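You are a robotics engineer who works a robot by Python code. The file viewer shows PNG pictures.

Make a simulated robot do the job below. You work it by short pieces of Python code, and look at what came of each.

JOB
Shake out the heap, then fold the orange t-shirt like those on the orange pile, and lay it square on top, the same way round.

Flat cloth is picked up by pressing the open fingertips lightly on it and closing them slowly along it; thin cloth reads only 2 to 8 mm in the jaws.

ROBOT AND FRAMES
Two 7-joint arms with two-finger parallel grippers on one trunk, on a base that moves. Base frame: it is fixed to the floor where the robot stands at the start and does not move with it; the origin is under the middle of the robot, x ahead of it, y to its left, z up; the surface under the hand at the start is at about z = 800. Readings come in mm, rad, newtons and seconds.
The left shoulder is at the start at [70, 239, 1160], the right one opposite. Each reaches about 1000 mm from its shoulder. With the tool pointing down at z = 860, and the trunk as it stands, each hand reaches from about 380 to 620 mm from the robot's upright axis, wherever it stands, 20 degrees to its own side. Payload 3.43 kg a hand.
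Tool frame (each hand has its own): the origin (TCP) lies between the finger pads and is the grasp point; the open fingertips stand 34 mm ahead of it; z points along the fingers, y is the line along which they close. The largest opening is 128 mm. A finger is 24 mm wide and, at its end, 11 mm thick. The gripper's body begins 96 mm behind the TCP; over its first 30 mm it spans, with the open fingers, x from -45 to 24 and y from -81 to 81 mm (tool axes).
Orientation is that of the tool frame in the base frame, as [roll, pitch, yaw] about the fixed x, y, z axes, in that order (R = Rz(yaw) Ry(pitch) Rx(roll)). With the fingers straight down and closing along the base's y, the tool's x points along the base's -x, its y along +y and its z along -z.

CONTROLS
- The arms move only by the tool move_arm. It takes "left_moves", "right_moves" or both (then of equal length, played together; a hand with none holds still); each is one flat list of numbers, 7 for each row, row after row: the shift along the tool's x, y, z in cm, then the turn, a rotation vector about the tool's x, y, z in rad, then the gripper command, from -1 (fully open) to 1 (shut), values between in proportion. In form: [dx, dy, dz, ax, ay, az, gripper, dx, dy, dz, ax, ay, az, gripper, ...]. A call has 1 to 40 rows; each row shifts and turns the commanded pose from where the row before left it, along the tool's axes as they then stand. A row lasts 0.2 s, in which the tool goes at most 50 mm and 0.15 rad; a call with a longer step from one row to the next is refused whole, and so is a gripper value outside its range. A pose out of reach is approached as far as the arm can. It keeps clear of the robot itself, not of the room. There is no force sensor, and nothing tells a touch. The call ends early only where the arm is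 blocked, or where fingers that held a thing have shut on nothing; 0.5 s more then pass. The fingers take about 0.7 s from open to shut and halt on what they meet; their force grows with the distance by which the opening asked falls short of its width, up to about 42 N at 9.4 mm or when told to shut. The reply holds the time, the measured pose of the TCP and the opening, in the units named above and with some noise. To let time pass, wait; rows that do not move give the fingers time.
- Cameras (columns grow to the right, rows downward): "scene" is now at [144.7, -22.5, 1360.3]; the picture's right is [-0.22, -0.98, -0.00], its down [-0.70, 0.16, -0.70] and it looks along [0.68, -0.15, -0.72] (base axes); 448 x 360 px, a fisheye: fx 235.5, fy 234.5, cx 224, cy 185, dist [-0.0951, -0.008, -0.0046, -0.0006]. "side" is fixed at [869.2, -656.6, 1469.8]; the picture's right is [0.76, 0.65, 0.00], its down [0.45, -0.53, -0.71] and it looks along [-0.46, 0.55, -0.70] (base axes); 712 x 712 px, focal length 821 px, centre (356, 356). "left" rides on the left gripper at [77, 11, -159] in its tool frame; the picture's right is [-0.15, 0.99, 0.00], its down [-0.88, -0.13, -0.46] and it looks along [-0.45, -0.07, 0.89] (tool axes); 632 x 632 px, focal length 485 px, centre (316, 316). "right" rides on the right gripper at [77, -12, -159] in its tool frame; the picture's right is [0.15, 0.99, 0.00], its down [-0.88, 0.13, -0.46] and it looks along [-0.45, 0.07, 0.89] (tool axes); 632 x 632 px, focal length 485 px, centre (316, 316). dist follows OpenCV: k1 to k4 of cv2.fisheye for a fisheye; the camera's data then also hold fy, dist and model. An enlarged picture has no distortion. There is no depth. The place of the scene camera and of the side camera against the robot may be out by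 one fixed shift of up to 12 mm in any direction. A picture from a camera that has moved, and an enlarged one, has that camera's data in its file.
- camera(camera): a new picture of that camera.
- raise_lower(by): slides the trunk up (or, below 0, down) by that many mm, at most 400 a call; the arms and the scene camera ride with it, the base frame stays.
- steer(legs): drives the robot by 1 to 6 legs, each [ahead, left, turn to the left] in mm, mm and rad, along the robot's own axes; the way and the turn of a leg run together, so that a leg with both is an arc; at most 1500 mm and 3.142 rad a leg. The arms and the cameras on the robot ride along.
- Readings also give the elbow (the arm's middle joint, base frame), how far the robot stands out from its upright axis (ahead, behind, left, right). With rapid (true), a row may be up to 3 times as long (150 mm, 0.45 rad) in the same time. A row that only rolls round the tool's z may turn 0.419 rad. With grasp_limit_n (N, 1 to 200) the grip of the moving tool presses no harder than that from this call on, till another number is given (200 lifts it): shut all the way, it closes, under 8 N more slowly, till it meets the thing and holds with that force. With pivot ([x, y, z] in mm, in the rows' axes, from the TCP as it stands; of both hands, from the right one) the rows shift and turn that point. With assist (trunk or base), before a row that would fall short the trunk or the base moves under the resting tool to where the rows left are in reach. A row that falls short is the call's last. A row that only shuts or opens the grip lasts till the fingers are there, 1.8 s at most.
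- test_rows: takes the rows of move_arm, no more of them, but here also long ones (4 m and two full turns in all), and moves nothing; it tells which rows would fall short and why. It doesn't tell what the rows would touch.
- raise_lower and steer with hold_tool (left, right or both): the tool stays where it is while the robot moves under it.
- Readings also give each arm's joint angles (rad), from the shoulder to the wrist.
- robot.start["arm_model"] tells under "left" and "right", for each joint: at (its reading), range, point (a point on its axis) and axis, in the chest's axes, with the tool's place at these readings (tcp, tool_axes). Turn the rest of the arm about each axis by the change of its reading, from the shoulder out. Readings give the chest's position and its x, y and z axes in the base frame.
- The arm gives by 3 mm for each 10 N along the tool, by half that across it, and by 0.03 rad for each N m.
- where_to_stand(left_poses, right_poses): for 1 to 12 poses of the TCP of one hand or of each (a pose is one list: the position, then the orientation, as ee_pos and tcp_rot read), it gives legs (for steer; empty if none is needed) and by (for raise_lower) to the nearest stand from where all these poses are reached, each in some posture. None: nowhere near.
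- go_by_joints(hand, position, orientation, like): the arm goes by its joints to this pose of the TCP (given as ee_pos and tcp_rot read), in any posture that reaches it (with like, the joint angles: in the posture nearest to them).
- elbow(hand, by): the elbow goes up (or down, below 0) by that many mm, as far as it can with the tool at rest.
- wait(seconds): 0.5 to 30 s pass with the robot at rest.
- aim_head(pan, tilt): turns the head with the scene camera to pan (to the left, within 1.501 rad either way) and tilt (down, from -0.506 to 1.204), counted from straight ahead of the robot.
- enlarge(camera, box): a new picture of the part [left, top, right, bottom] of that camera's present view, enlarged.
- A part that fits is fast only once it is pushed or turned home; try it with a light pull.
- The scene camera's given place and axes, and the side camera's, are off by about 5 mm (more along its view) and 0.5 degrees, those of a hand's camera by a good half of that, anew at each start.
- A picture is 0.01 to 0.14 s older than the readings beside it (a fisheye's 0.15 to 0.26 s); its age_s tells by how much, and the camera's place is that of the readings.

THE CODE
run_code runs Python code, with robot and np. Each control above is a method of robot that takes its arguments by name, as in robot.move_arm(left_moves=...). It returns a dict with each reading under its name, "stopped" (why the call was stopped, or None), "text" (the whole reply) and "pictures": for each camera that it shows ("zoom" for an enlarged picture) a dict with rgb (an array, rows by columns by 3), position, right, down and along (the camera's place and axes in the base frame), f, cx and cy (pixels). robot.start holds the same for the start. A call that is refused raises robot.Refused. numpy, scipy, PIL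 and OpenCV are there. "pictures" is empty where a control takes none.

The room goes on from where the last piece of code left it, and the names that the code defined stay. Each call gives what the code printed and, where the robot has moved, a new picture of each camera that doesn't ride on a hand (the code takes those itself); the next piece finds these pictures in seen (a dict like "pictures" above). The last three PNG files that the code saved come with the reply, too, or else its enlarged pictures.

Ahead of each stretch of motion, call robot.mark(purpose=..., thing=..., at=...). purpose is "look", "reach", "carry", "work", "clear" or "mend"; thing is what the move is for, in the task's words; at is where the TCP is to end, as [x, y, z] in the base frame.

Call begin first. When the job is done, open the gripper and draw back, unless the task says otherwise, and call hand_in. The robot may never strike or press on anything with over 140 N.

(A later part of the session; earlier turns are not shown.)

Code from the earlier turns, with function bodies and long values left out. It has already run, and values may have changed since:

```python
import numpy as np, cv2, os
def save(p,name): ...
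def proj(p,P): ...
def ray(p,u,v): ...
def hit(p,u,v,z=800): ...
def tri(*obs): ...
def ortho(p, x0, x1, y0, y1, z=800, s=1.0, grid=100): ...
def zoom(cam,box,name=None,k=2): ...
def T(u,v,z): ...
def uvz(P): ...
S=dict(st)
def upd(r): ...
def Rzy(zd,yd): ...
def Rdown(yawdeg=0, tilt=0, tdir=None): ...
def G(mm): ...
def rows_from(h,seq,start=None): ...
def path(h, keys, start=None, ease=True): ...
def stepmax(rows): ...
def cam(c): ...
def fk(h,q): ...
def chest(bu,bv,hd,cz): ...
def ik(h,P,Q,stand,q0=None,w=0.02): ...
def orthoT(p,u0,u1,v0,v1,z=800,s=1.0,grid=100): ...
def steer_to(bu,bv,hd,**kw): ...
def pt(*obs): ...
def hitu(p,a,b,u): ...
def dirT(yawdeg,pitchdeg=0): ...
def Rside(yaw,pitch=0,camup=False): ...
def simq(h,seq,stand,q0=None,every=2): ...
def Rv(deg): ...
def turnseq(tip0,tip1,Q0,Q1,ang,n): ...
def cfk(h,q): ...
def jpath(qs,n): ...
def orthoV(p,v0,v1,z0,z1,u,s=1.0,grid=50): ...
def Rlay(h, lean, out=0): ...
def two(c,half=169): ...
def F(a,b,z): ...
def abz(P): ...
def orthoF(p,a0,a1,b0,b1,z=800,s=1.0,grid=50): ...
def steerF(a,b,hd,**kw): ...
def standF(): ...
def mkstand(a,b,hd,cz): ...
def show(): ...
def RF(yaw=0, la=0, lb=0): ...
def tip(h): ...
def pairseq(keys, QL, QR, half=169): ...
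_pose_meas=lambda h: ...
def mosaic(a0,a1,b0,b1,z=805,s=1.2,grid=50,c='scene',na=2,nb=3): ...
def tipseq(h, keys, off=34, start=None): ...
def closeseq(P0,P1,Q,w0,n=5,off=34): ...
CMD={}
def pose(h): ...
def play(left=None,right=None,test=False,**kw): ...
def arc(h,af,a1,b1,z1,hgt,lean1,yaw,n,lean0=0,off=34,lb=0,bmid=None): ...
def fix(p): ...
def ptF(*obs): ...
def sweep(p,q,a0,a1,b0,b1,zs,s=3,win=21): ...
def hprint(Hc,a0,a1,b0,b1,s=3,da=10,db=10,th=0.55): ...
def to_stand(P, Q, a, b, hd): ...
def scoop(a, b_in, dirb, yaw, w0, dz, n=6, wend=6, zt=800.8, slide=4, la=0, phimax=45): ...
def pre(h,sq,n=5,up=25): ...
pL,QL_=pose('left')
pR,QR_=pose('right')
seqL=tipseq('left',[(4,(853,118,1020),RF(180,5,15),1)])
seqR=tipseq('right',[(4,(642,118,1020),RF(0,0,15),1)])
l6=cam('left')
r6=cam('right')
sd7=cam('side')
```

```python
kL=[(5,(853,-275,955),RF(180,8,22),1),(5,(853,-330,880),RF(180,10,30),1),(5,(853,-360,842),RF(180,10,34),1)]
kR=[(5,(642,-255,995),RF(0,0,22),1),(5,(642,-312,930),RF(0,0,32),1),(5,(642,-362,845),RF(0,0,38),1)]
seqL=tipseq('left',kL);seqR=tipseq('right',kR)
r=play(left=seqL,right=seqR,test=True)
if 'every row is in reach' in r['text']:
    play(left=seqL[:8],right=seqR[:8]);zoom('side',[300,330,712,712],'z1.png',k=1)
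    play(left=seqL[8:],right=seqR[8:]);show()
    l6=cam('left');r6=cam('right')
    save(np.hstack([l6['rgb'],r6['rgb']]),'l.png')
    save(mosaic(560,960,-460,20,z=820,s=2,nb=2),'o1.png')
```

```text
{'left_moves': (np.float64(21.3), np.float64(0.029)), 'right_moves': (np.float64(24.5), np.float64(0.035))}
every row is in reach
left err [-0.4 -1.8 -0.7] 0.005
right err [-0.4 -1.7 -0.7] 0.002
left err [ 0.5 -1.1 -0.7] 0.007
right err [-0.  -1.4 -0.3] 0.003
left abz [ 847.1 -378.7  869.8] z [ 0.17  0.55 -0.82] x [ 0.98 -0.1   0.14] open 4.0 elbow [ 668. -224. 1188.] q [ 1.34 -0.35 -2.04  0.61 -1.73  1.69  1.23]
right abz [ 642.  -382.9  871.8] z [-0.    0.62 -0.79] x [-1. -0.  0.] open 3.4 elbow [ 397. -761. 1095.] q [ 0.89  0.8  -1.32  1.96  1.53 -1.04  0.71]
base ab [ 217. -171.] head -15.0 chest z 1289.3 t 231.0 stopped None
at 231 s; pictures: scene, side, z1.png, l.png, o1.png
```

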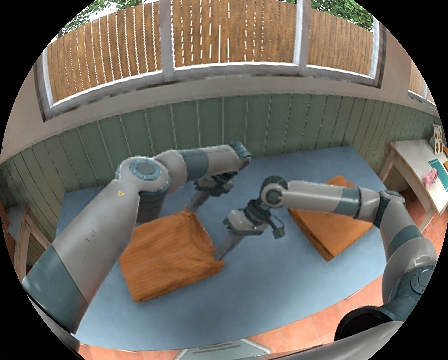

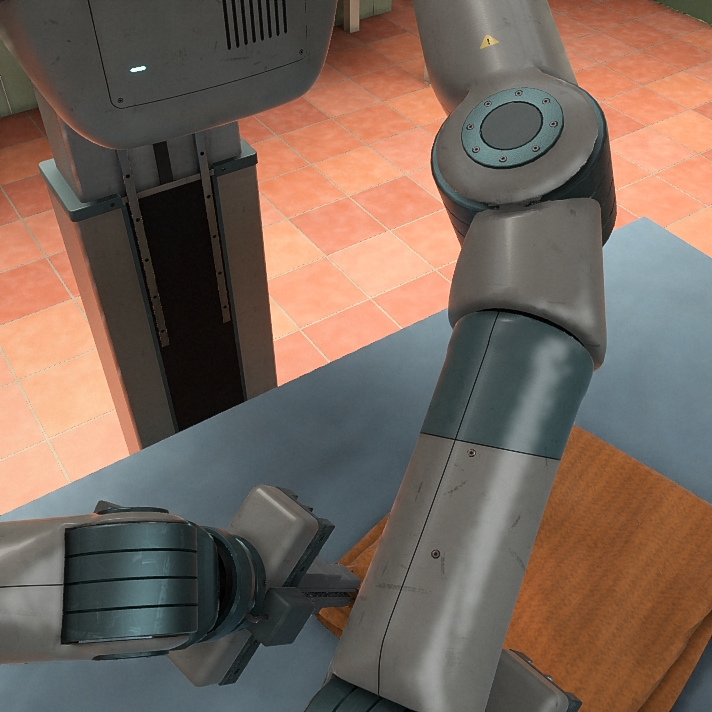

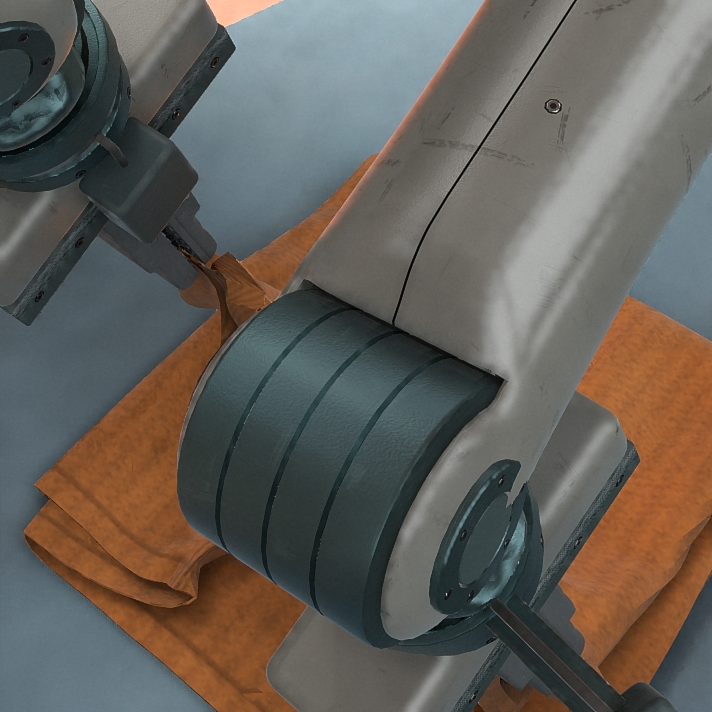

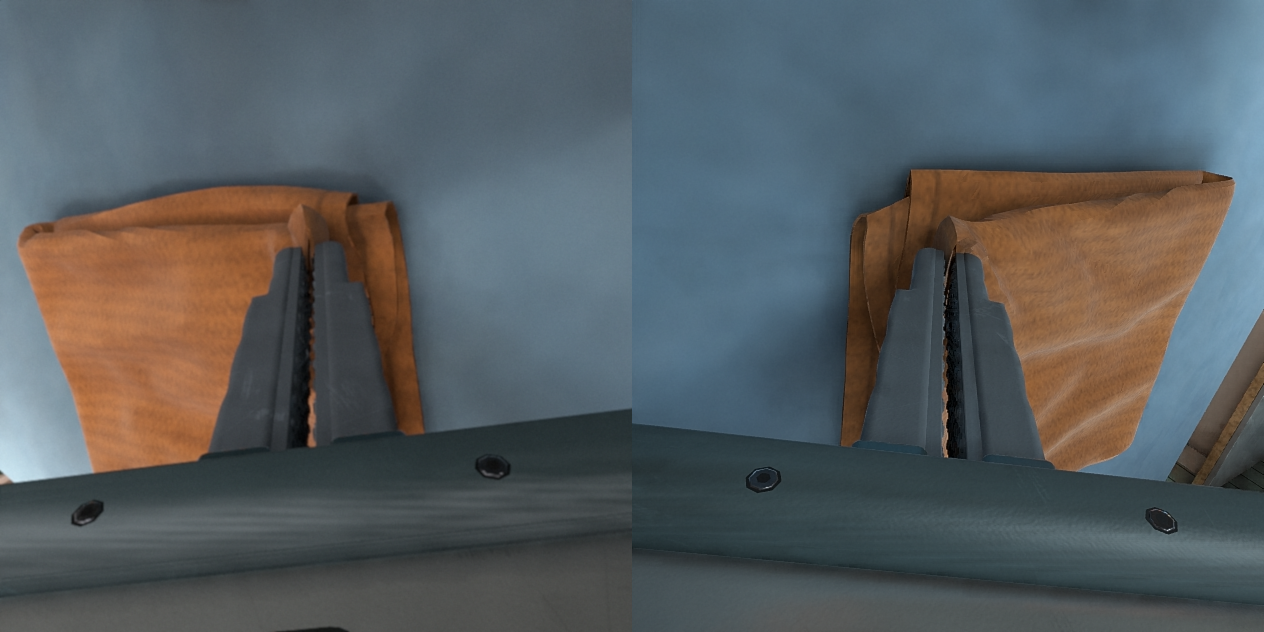

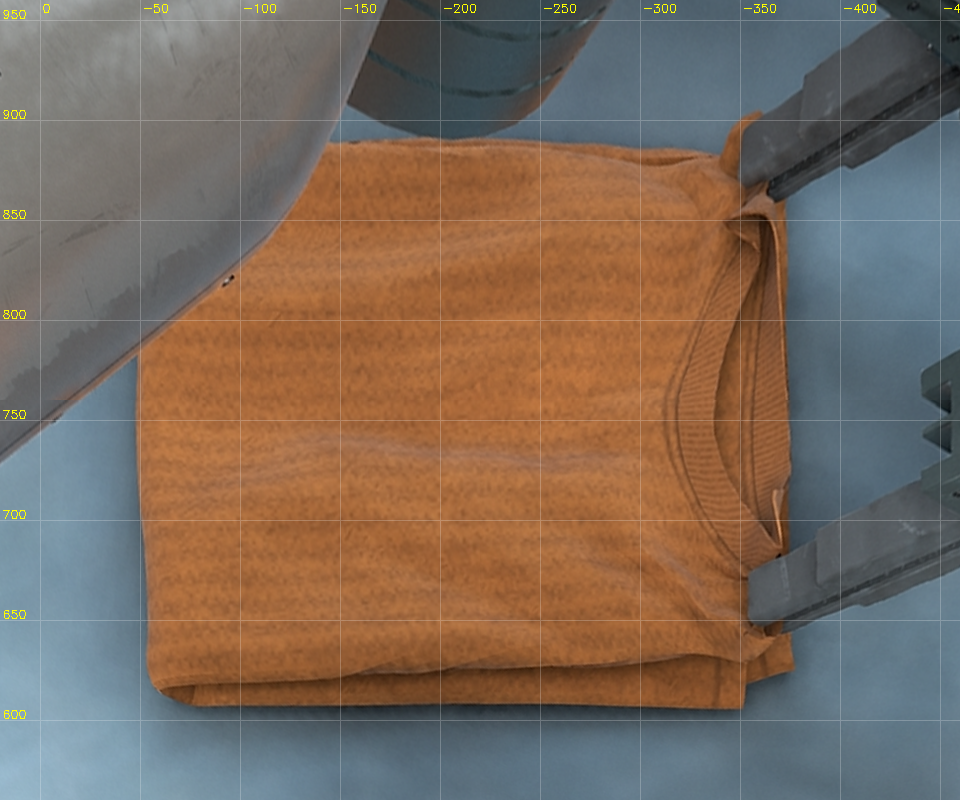

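```python
zs1=zoom('scene',[115,205,230,305],'z1.png',k=2)
zr=zoom('right',[300,150,632,480],'z2.png',k=1.3);zl=zoom('left',[0,150,330,480],'z3.png',k=1.3)
Hc=sweep(zl,zr,590,900,-380,-30,np.arange(800,880,1.5),s=1.5,win=25)
hprint(Hc,590,900,-380,-30,s=1.5,da=20,db=25,th=0.4)
Hc=sweep(fix(zs1),zr,590,900,-380,-30,np.arange(800,880,1.5),s=1.5,win=25)
hprint(Hc,590,900,-380,-30,s=1.5,da=20,db=25,th=0.4)
```

```text
-55  -80 -105 -130 -155 -180 -205 -230 -255 -280 -305 -330 -355
 880    .    .    .    .    .    .    .    .    .    .    .    .    .
 860    .   18   16   34    1    .    .    7    .    .    .    .    .
 840    .    .    .   10   19    .    .    .    .    .    .    .    .
 820   12   22   36   24   24   25    .    .    .    .    .    .    .
 800    .   27    .    .    3   31   42   60    .    .    .    .    .
 780    7    4    .    .   28   15   22   57    .    .    .    .    .
 760    1    .    .    .   57   61   69    .   61    .    .    .    .
 740    .   28   21    0   46    7   76   31    .    .    .    .    .
 720   10   18   18    0   43   33    .    .    .    .    .    .    .
 700    .    .    .   43   19    .    .    .    .    .    .    .    .
 680    .    4    3    .    .    .    .    .    .    .    .    .    .
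 660    .    7    .    .    .    .    .    .    .    .    .    .    .
 640    .    .    .    .    .    .    .    .    .    .    .    .    .
 620    .    .    .    .    .    .    .    .    .    .    .    .    .
 600    .    .    .    .    .    .    .    .    .    .    .    .    .
      -55  -80 -105 -130 -155 -180 -205 -230 -255 -280 -305 -330 -355
 880    .    .    .    .   12    .    .    .    .    .    .    .    .
 860   55   55    .    .   34    .    .    .    .    .    .    .    .
 840   46    .    .    .   13    .    .    .    .    .    .    .    .
 820   55   69    .    .   49    .    .    .    .    .    .    .    .
 800    .    .    .   46   33   33   33    .    .    .    .    .    .
 780    .   40    .    .   34    .   24   28    .    .    .    .    .
 760    .    .   60   21    .   54   51   60   61    .    .    .    .
 740    .    .   37   25    .   25   73    .   61   64    .    .    .
 720    .    .   31   22    .    .   67   45    6   43   76    .    .
 700    .    .    .    .   42    .    .    .   39    .    .    .    .
 680    .    .    .    .   40   43    .    6   69   43    .    .    .
 660    .    .    .   72   55   49    .   37    .   75    .    .    .
 640    .   45   58   64   52    .   55   58   61    .    .    .    .
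 620    .    .    .    .    .   64    .    0    0    0    3    1    .
 600   27    .    .    .    .    .    .    .    .    .    .   61    .
at 231 s; pictures: z1.png, z2.png, z3.png
```

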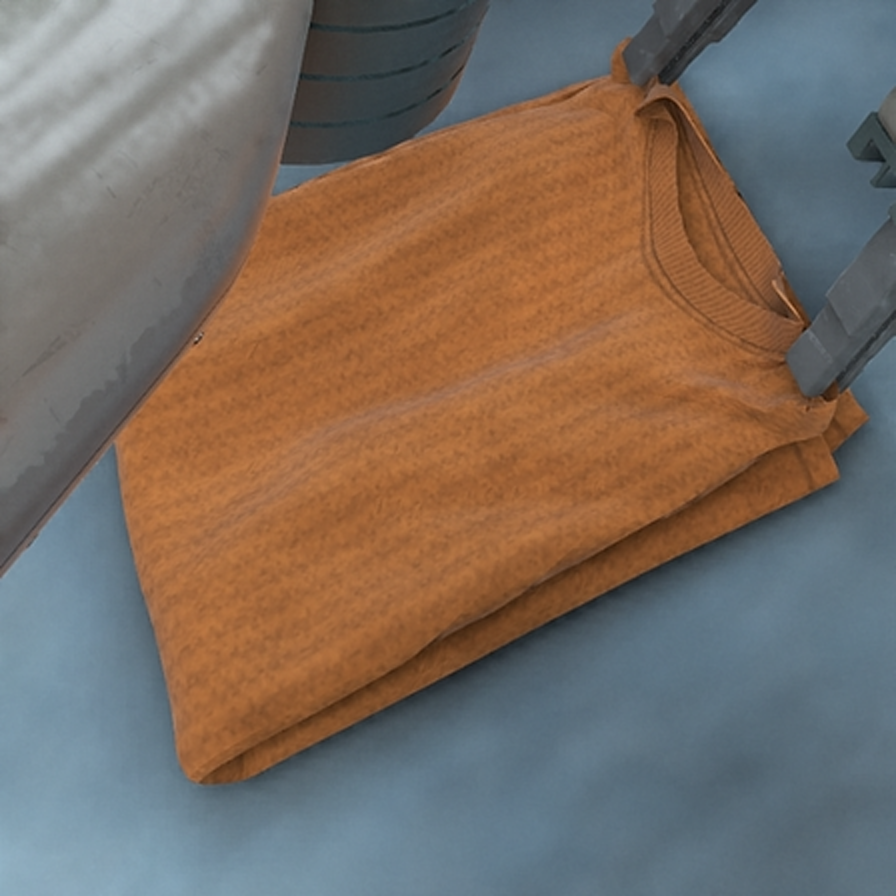

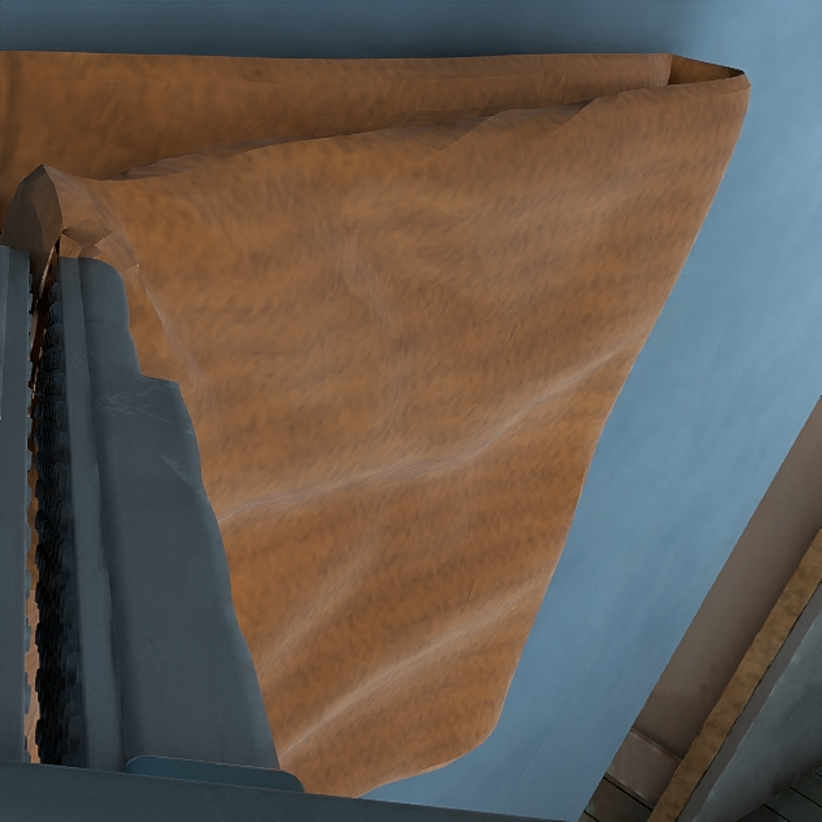

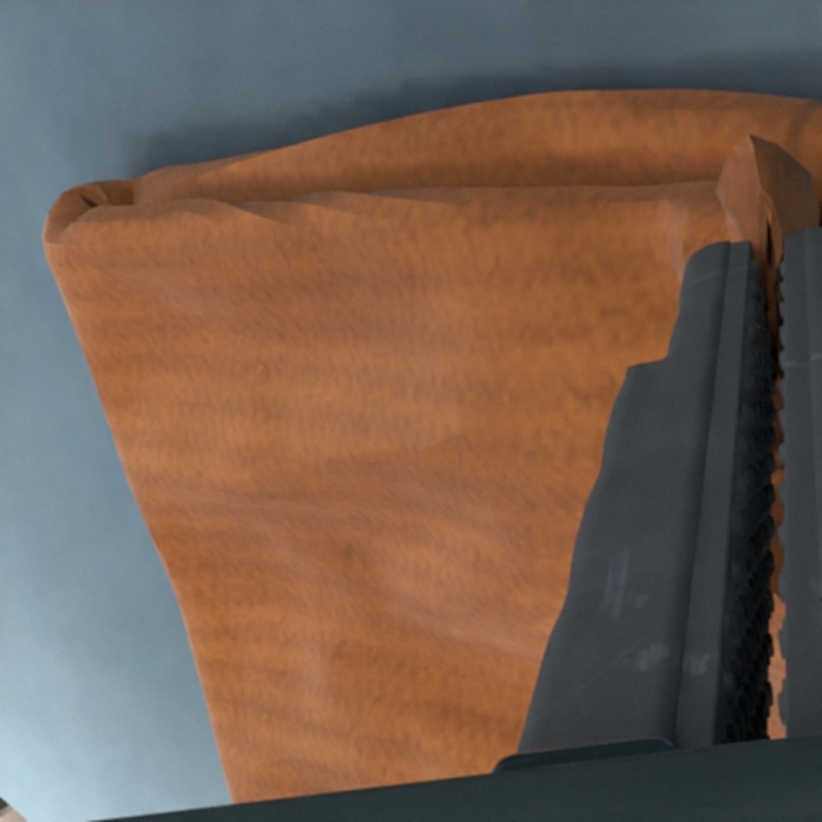

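```python
def onto(p,uv,q,poly):
    poly=np.array(poly,float);best=None
    for z in np.arange(800,900,1.):
        P=hit(p,*uv,z);x=proj(q,P)
        d=min(np.linalg.norm(x-(a+(b-a)*np.clip((x-a)@(b-a)/((b-a)@(b-a)),0,1))) for a,b in zip(poly[:-1],poly[1:]))
        if best is None or d<best[0]: best=(d,abz(P).round(0))
    return best
line=np.array([(630,350),(470,450),(380,475),(220,520)])/1.3
for uv in[(230,510),(330,420),(420,392),(480,370),(560,338)]: print(onto(fix(zs1),np.array(uv)/2,zr,line))
edge=np.array([(745,75),(600,97),(440,128),(250,150),(100,180)])/1.3
for uv in[(300,725),(440,637),(560,570),(700,490)]: print('near top edge',onto(fix(zs1),np.array(uv)/2,zr,edge))
```

```text
(np.float64(0.27006202296140197), array([ 710., -103.,  830.]))
(np.float64(0.12753797631389402), array([ 746., -151.,  807.]))
(np.float64(0.16280089038182308), array([ 733., -195.,  819.]))
(np.float64(0.026116537280707924), array([ 728., -225.,  822.]))
(np.float64(0.13362331736986963), array([ 727., -266.,  821.]))
near top edge (np.float64(16.614182511350137), array([ 601., -114.,  841.]))
near top edge (np.float64(8.45787370969511), array([ 597., -177.,  867.]))
near top edge (np.float64(9.863709738697098), array([ 592., -230.,  887.]))
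near top edge (np.float64(9.654710713792081), array([ 591., -292.,  899.]))
at 231 s; pictures: none, as the robot has not moved
```

```python
zsd=zoom('side',[500,420,712,712],'z1.png',k=1.2)
zs2=zoom('scene',[130,212,205,280],'z2.png',k=2)
def bp(o):
    x=o.astype(np.float32).mean(2);return cv2.GaussianBlur(x,(0,0),1.2)-cv2.GaussianBlur(x,(0,0),4)
def match2(p,q,a,b,z0=835,hw=18,sr=45,s=2):
    A_=bp(orthoF(p,a-hw,a+hw,b-hw,b+hw,z0,s,0));B_=bp(orthoF(q,a-sr-hw,a+sr+hw,b-sr-hw,b+sr+hw,z0,s,0))
    m=cv2.matchTemplate(B_,A_,cv2.TM_CCOEFF_NORMED);_,c,_,(j,i)=cv2.minMaxLoc(m)
    P=F(a,b,z0);Q=F(a+sr-i/s,b+sr-j/s,z0)
    X,e=tri((p,*proj(p,P)),(q,*proj(q,Q)));return round(c,2),abz(X).round(0),round(e[0],1)
for a in(740,770,800,830,860):
    for b in(-90,-140,-190,-240,-280): print(a,b,match2(fix(zs2),zsd,a,b))
```

```text
740 -90 (0.18, array([751., -79., 837.]), 15.0)
740 -140 (0.5, array([ 755., -134.,  815.]), 4.5)
740 -190 (0.36, array([ 756., -185.,  815.]), 4.5)
740 -240 (0.24, array([ 766., -221.,  828.]), 27.3)
740 -280 (0.29, array([ 765., -265.,  821.]), 21.5)
770 -90 (0.2, array([760., -89., 862.]), 8.9)
770 -140 (0.27, array([ 750., -151.,  853.]), 10.4)
770 -190 (0.35, array([ 783., -186.,  820.]), 4.4)
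770 -240 (0.42, array([ 779., -237.,  827.]), 4.4)
770 -280 (0.23, array([ 785., -268.,  833.]), 17.4)
800 -90 (0.25, array([769., -98., 885.]), 3.3)
800 -140 (0.44, array([ 807., -136.,  830.]), 4.3)
800 -190 (0.4, array([ 807., -186.,  830.]), 4.5)
800 -240 (0.29, array([ 803., -253.,  814.]), 15.9)
800 -280 (0.32, array([ 803., -277.,  835.]), 4.4)
830 -90 (1.0, array([862., -70., 818.]), 20.9)
830 -140 (0.39, array([ 842., -135.,  824.]), 4.2)
830 -190 (0.52, array([ 842., -186.,  824.]), 4.2)
830 -240 (0.25, array([ 799., -238.,  881.]), 3.2)
830 -280 (0.77, array([ 832., -277.,  837.]), 4.3)
860 -90 (1.0, array([865., -82., 844.]), 13.1)
860 -140 (1.0, array([ 893., -124.,  813.]), 17.1)
860 -190 (0.31, array([ 883., -189.,  804.]), 1.3)
860 -240 (0.34, array([ 867., -237.,  831.]), 4.4)
860 -280 (0.36, array([ 862., -266.,  853.]), 18.8)
at 231 s; pictures: z1.png, z2.png
```

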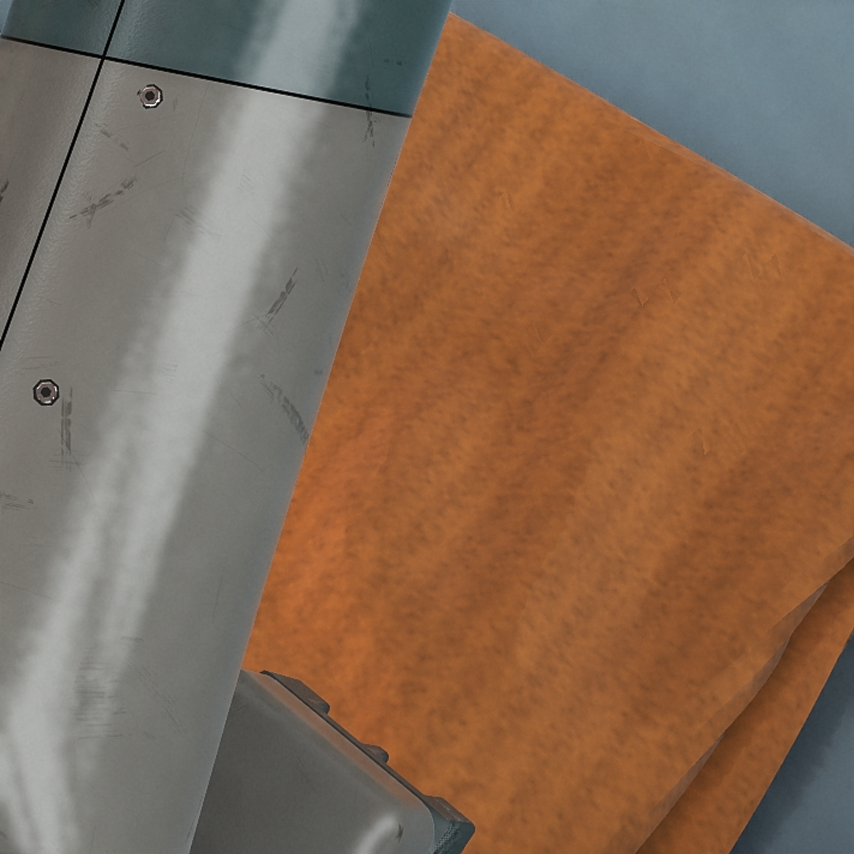

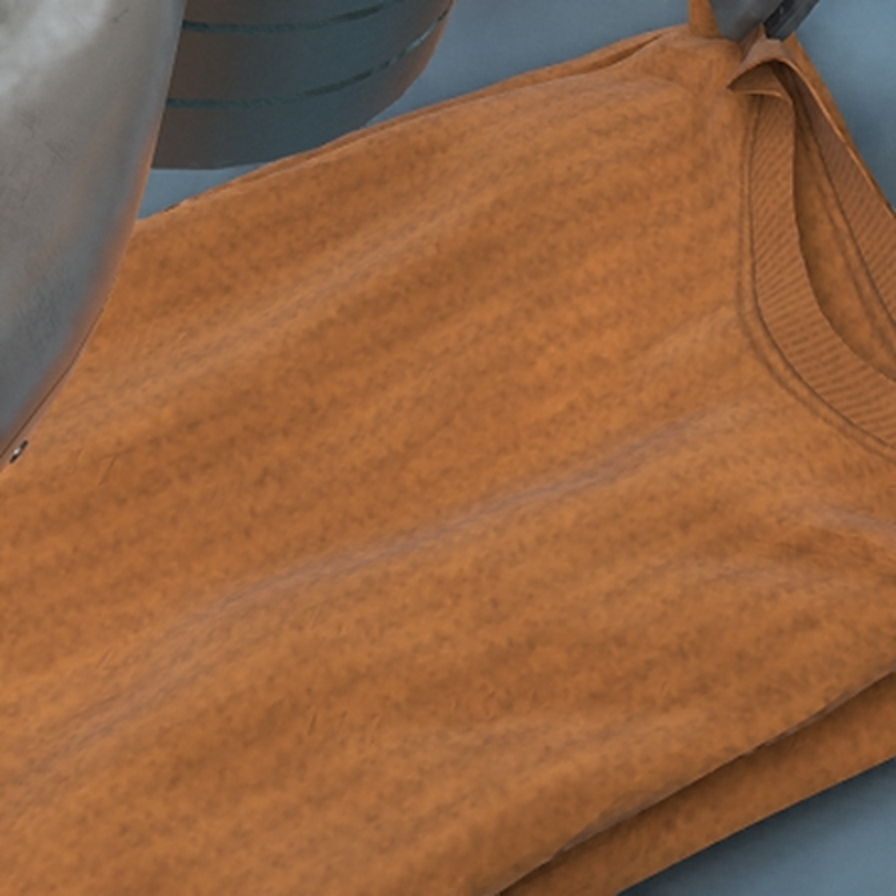

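```python
QLr=RF(180,8,34);QRr=RF(0,0,38)
seqL=tipseq('left',[(2,(855,-366,831),QLr,1),(2,(855,-368,833),QLr,G(26)),(4,(855,-402,872),RF(180,8,24),G(50))])
seqR=tipseq('right',[(2,(640,-368,831),QRr,1),(2,(640,-370,833),QRr,G(26)),(4,(640,-408,872),RF(0,0,26),G(50))])
r=play(left=seqL,right=seqR,test=True)
if 'every row is in reach' in r['text']:
    play(left=seqL[:2],right=seqR[:2])
    robot.mark(purpose='clear',thing='shoulders of the folded orange t-shirt',at=[float(x) for x in seqR[-1][0]])
    play(left=seqL[2:],right=seqR[2:]);show()
    l7=cam('left');r7=cam('right')
    save(np.hstack([l7['rgb'],r7['rgb']]),'l.png')
    save(mosaic(560,960,-460,20,z=822,s=2,nb=2),'o1.png')
    zs3=zoom('scene',[165,200,235,280],'z1.png',k=2)
```

```text
{'left_moves': (np.float64(16.4), np.float64(0.044)), 'right_moves': (np.float64(17.2), np.float64(0.052))}
every row is in reach
left err [-0.9  0.9  1.7] 0.012
right err [ 1.1 -0.9  0.1] 0.003
left err [-1.8  1.5  2. ] 0.013
right err [ 0.5 -1.9 -0.4] 0.005
left abz [ 850.3 -415.7  902.8] z [ 0.14  0.4  -0.9 ] x [ 0.99 -0.06  0.13] open 49.9 elbow [ 689. -200. 1197.] q [ 1.35 -0.28 -1.72  0.73 -1.91  1.72  1.27]
right abz [ 640.  -422.9  902.6] z [ 0.    0.44 -0.9 ] x [-1. -0.  0.] open 50.4 elbow [ 408. -774. 1135.] q [ 1.02  0.83 -1.36  2.05  1.45 -1.2   0.86]
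base ab [ 217. -171.] head -15.0 chest z 1290.0 t 234.7 stopped None
at 235 s; pictures: scene, side, l.png, o1.png, z1.png
```

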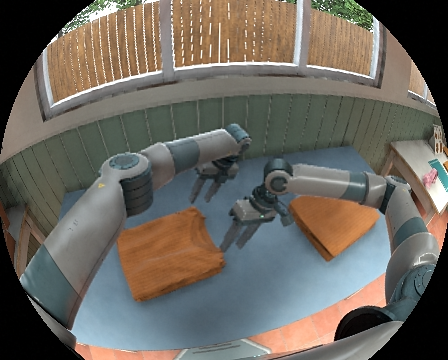

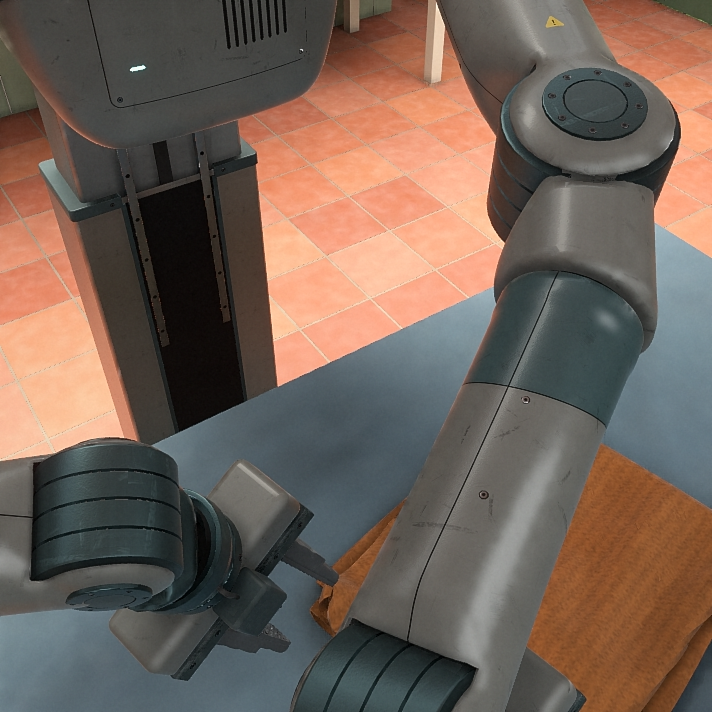

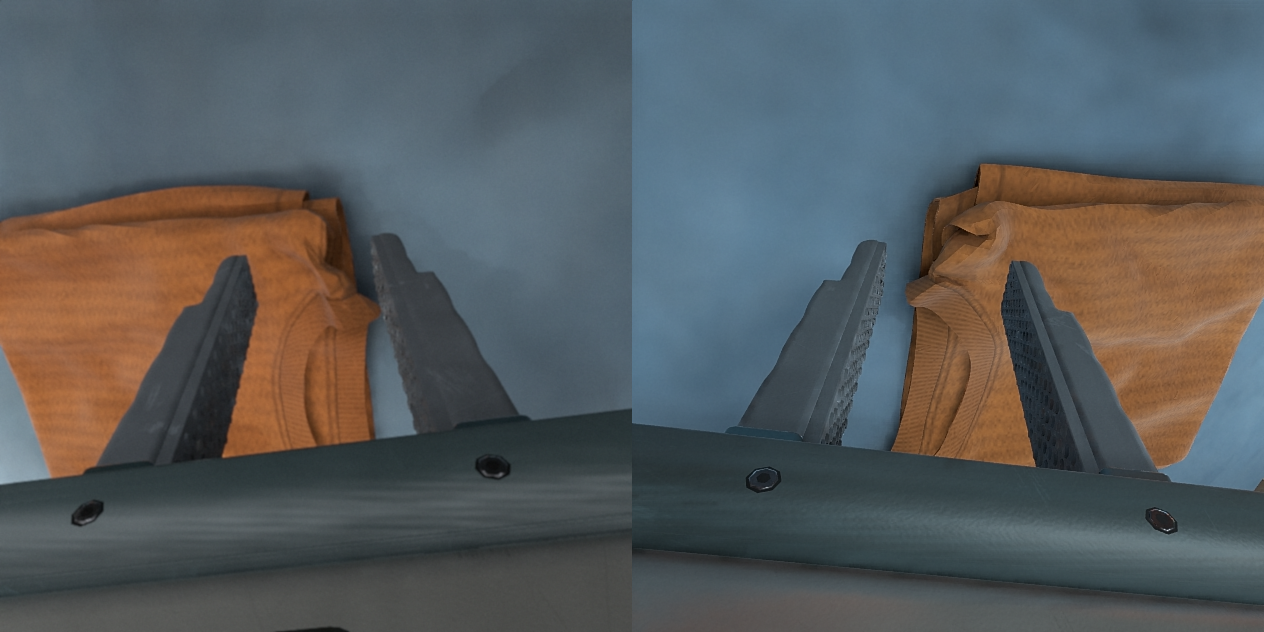

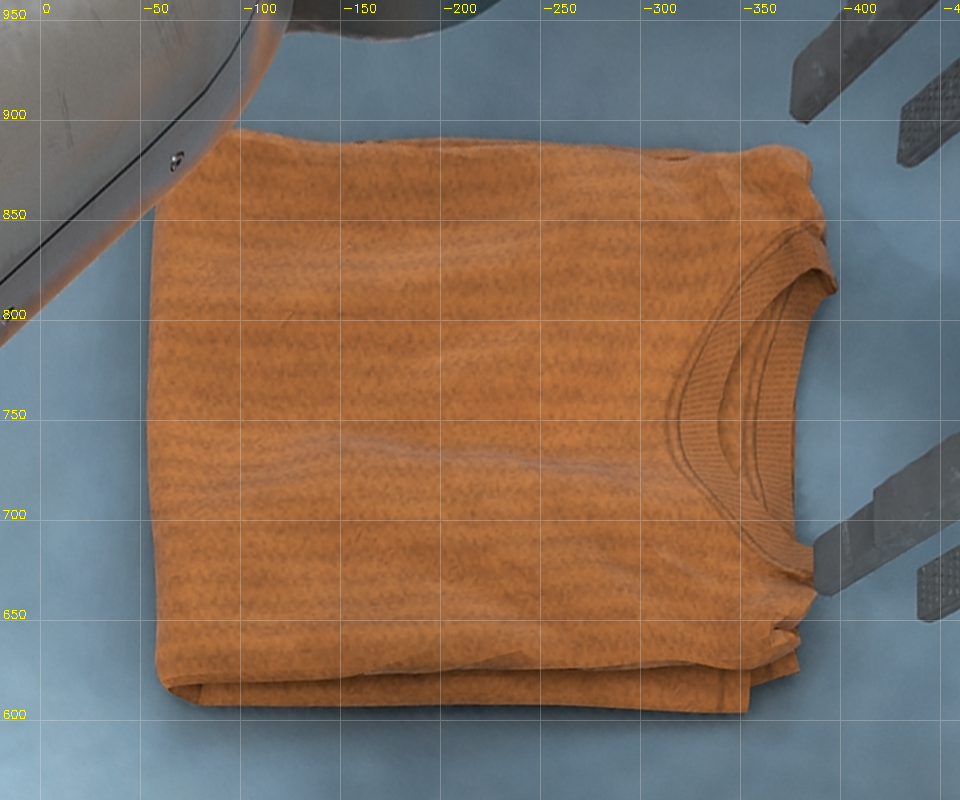

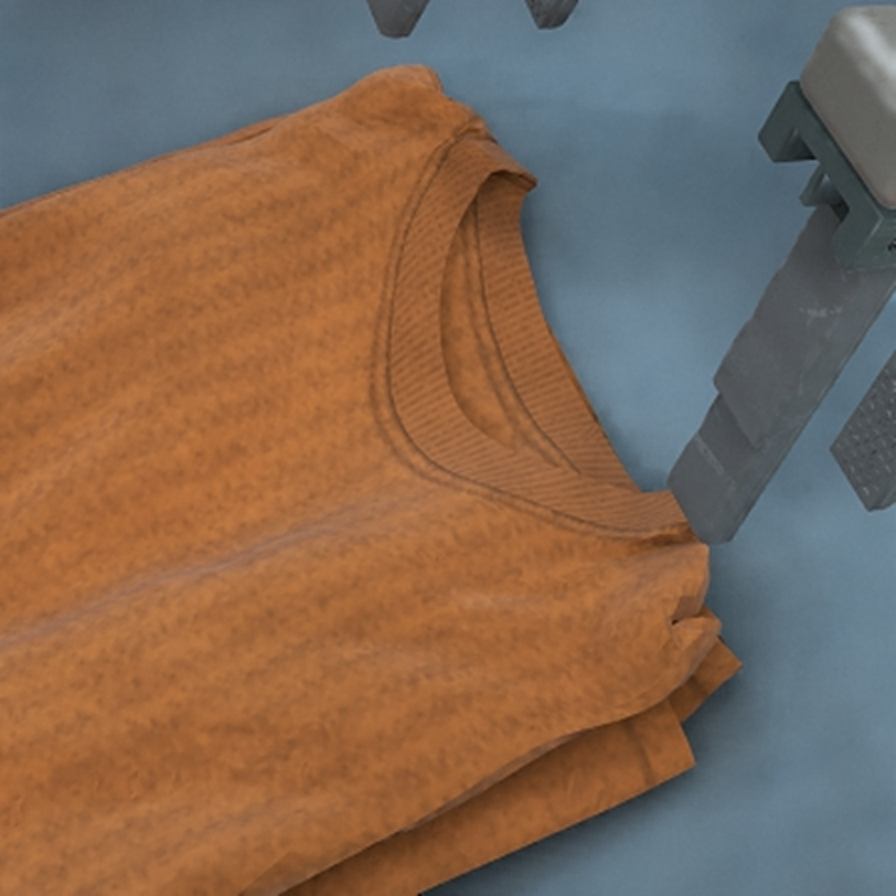

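```python
save(np.hstack([orthoF(l7,780,920,-430,-290,z=808,s=4,grid=20),orthoF(r7,580,720,-430,-290,z=808,s=4,grid=20)]),'o1.png')
save(np.hstack([orthoF(l7,780,920,-430,-290,z=828,s=4,grid=20),orthoF(r7,580,720,-430,-290,z=828,s=4,grid=20)]),'o2.png')
seqL=pre('left',scoop(853,-338,1,180,62,15,n=9,wend=12,phimax=36,zt=800.3,la=2),6)
seqR=pre('right',scoop(645,-338,1,0,62,15,n=9,wend=12,phimax=36,zt=800.3),6)
r=play(left=seqL,right=seqR,test=True)
```

```text
{'left_moves': (np.float64(16.0), np.float64(0.098)), 'right_moves': (np.float64(18.0), np.float64(0.098))}
left hand would fall short: row 15 (row 15: joint 2 at its end (1 is at the shoulder); short by 2.0 mm and 0.07 rad; the last pose is in reach with the trunk moved by -50.0 mm; with assist the robot looks for a place from which the rows are in reach)
at 235 s; pictures: scene, side, o1.png, o2.png
```

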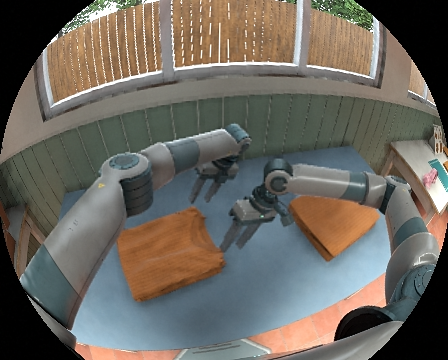

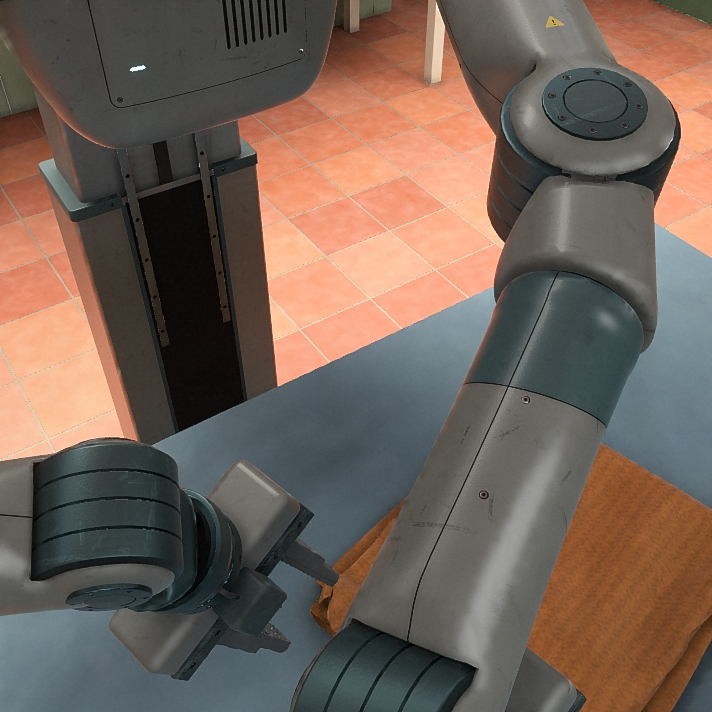

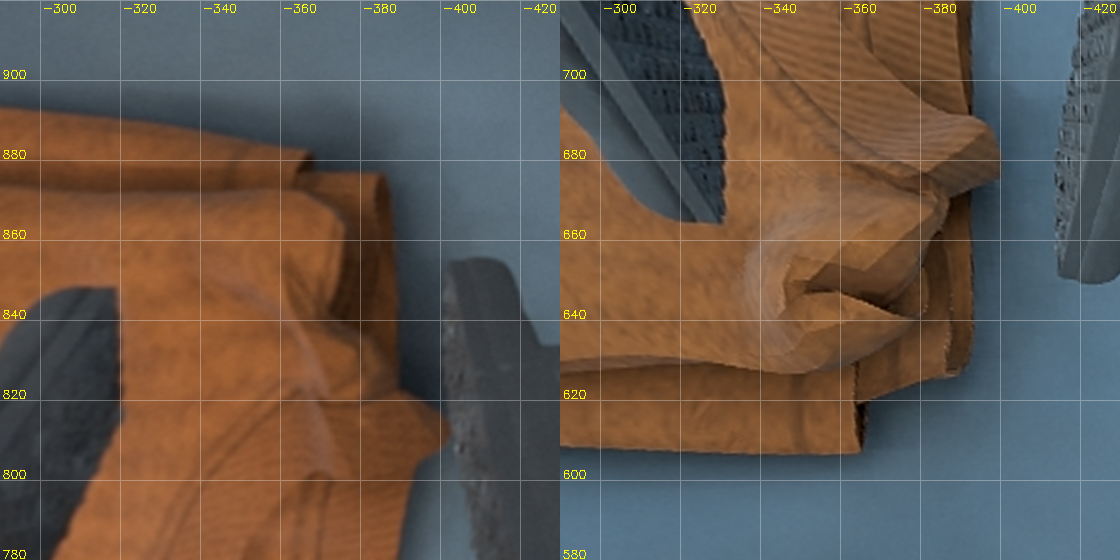

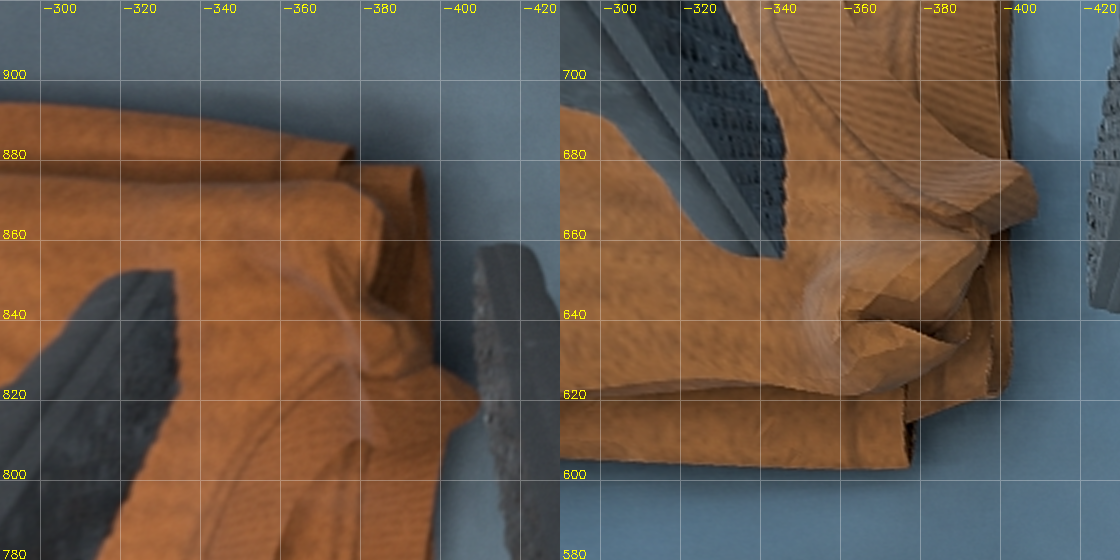

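```python
seqL=pre('left',scoop(853,-338,1,180,63,15,n=9,wend=14,phimax=30,zt=800.5,la=3),6)
seqR=pre('right',scoop(646,-340,1,0,63,15,n=9,wend=14,phimax=32,zt=800.0),6)
r=play(left=seqL,right=seqR,test=True)
if 'every row is in reach' in r['text']:
    robot.mark(purpose='reach',thing='folded orange t-shirt, both corners at the collar end',at=[float(x) for x in seqR[-1][0]])
    play(left=seqL[:6],right=seqR[:6])
    a1=np.hstack([cam('left')['rgb'],cam('right')['rgb']])
    play(left=seqL[6:],right=seqR[6:]);show()
    l8=cam('left');r8=cam('right')
    save(a1,'l0.png');save(np.hstack([l8['rgb'],r8['rgb']]),'l.png')
    zs3=zoom('scene',[165,200,235,280],'z1.png',k=2)
```

```text
{'left_moves': (np.float64(15.8), np.float64(0.084)), 'right_moves': (np.float64(17.4), np.float64(0.084))}
every row is in reach
left err [-0.7  0.9  1.1] 0.012
right err [ 0.9 -1.5  0.2] 0.002
left err [0.3 0.2 2.6] 0.014
right err [ 1.3 -1.7  1.2] 0.006
left abz [ 851.2 -365.   838.9] z [ 0.05  0.5  -0.86] x [ 1.   -0.03  0.05] open 7.7 elbow [ 671. -206. 1156.] q [ 1.25 -0.3  -1.78  0.54 -1.92  1.71  1.15]
right abz [ 646.  -368.   838.4] z [ 0.    0.53 -0.85] x [-1. -0. -0.] open 6.4 elbow [ 421. -743. 1087.] q [ 0.92  0.73 -1.4   1.94  1.4  -1.05  0.8 ]
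base ab [ 217. -171.] head -15.0 chest z 1289.4 t 244.7 stopped None
at 245 s; pictures: scene, side, l0.png, l.png, z1.png
```

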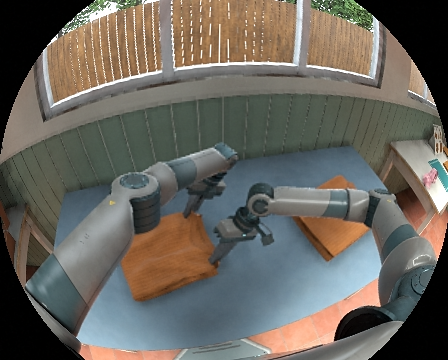

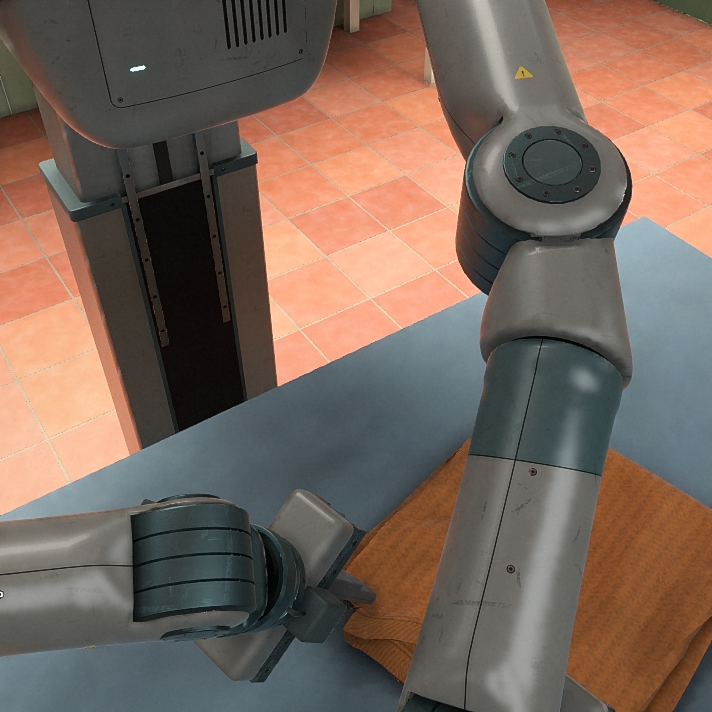

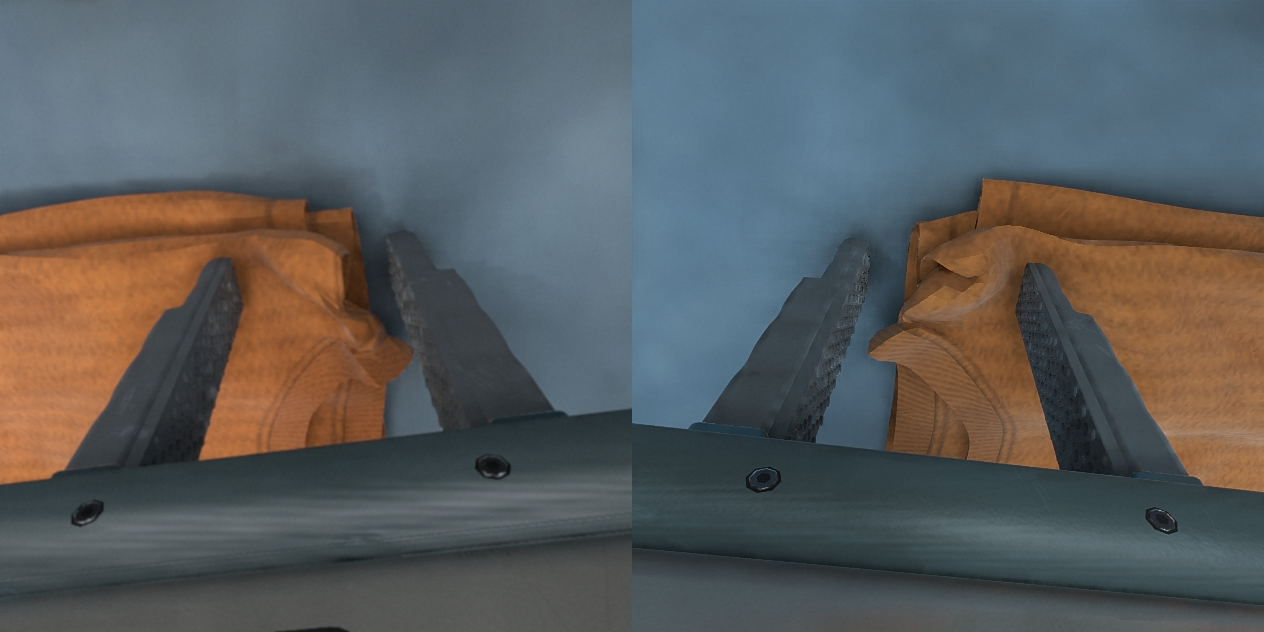

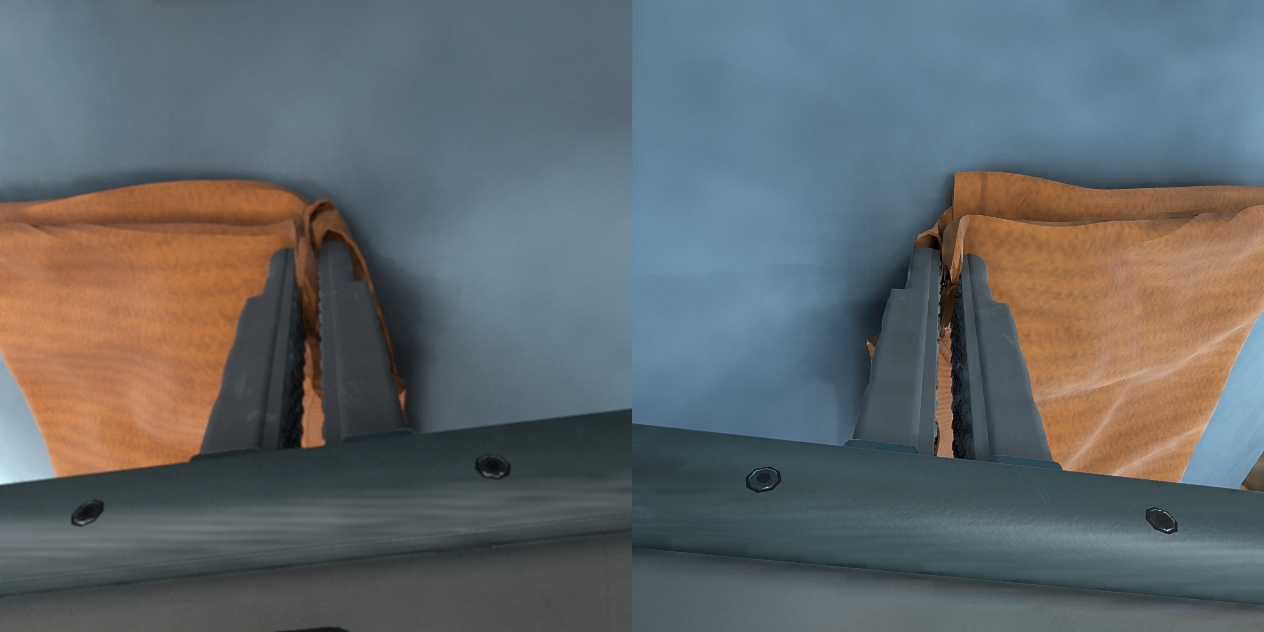

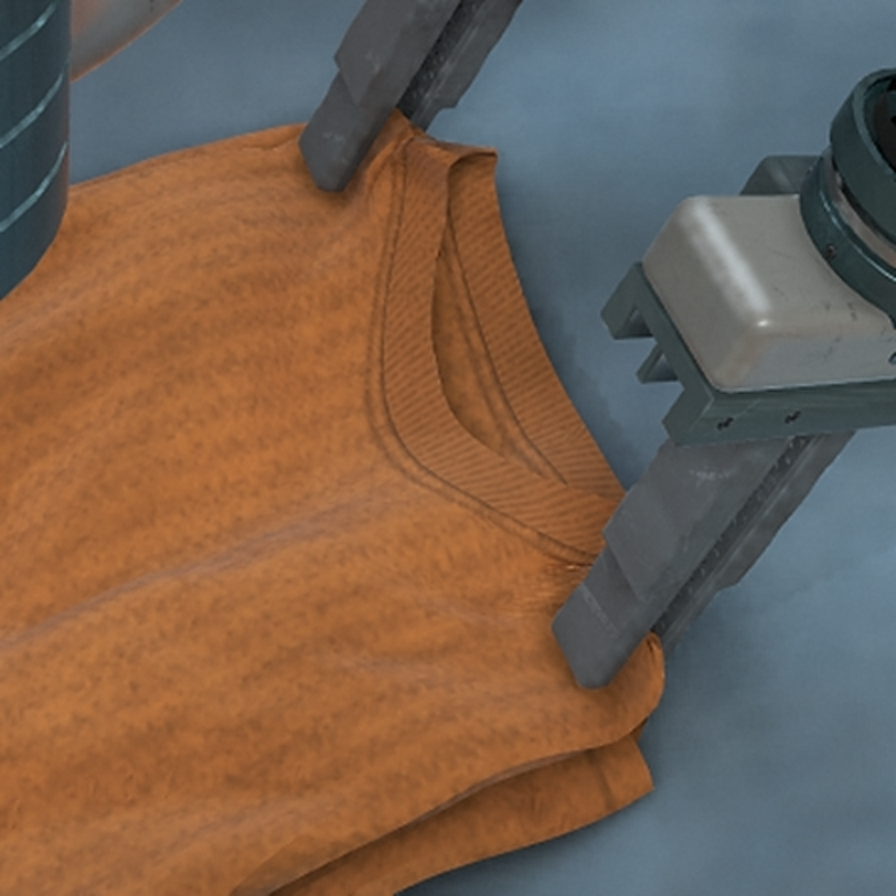

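```python
robot.mark(purpose='carry',thing='folded orange t-shirt to the orange pile',at=[float(x) for x in F(480,-1000,885)])
seqL=tipseq('left',[(5,(853,-335,890),RF(180,4,26),1)]);seqR=tipseq('right',[(5,(645,-337,890),RF(0,0,26),1)])
play(left=seqL,right=seqR);show()
l8=cam('left');r8=cam('right');save(np.hstack([l8['rgb'],r8['rgb']]),'l.png')
zs3=zoom('scene',[125,190,245,305],'z1.png',k=2)
zs4=zoom('side',[300,470,540,712],'z2.png',k=1.2)
```

```text
left err [-0.6  0.6  1.1] 0.012
right err [ 0.2 -2.   0. ] 0.003
left abz [ 850.6 -349.9  920.5] z [ 0.07  0.44 -0.9 ] x [ 1.   -0.03  0.06] open 6.7 elbow [ 729. -134. 1204.] q [ 1.38 -0.1  -1.7   0.99 -1.85  1.81  1.35]
right abz [ 645.  -351.9  920.6] z [ 0.    0.44 -0.9 ] x [-1. -0.  0.] open 4.6 elbow [ 458. -739. 1124.] q [ 1.06  0.69 -1.37  2.09  1.38 -1.24  1.06]
base ab [ 217. -171.] head -15.0 chest z 1289.4 t 246.3 stopped None
at 247 s; pictures: scene, side, l.png, z1.png, z2.png
```

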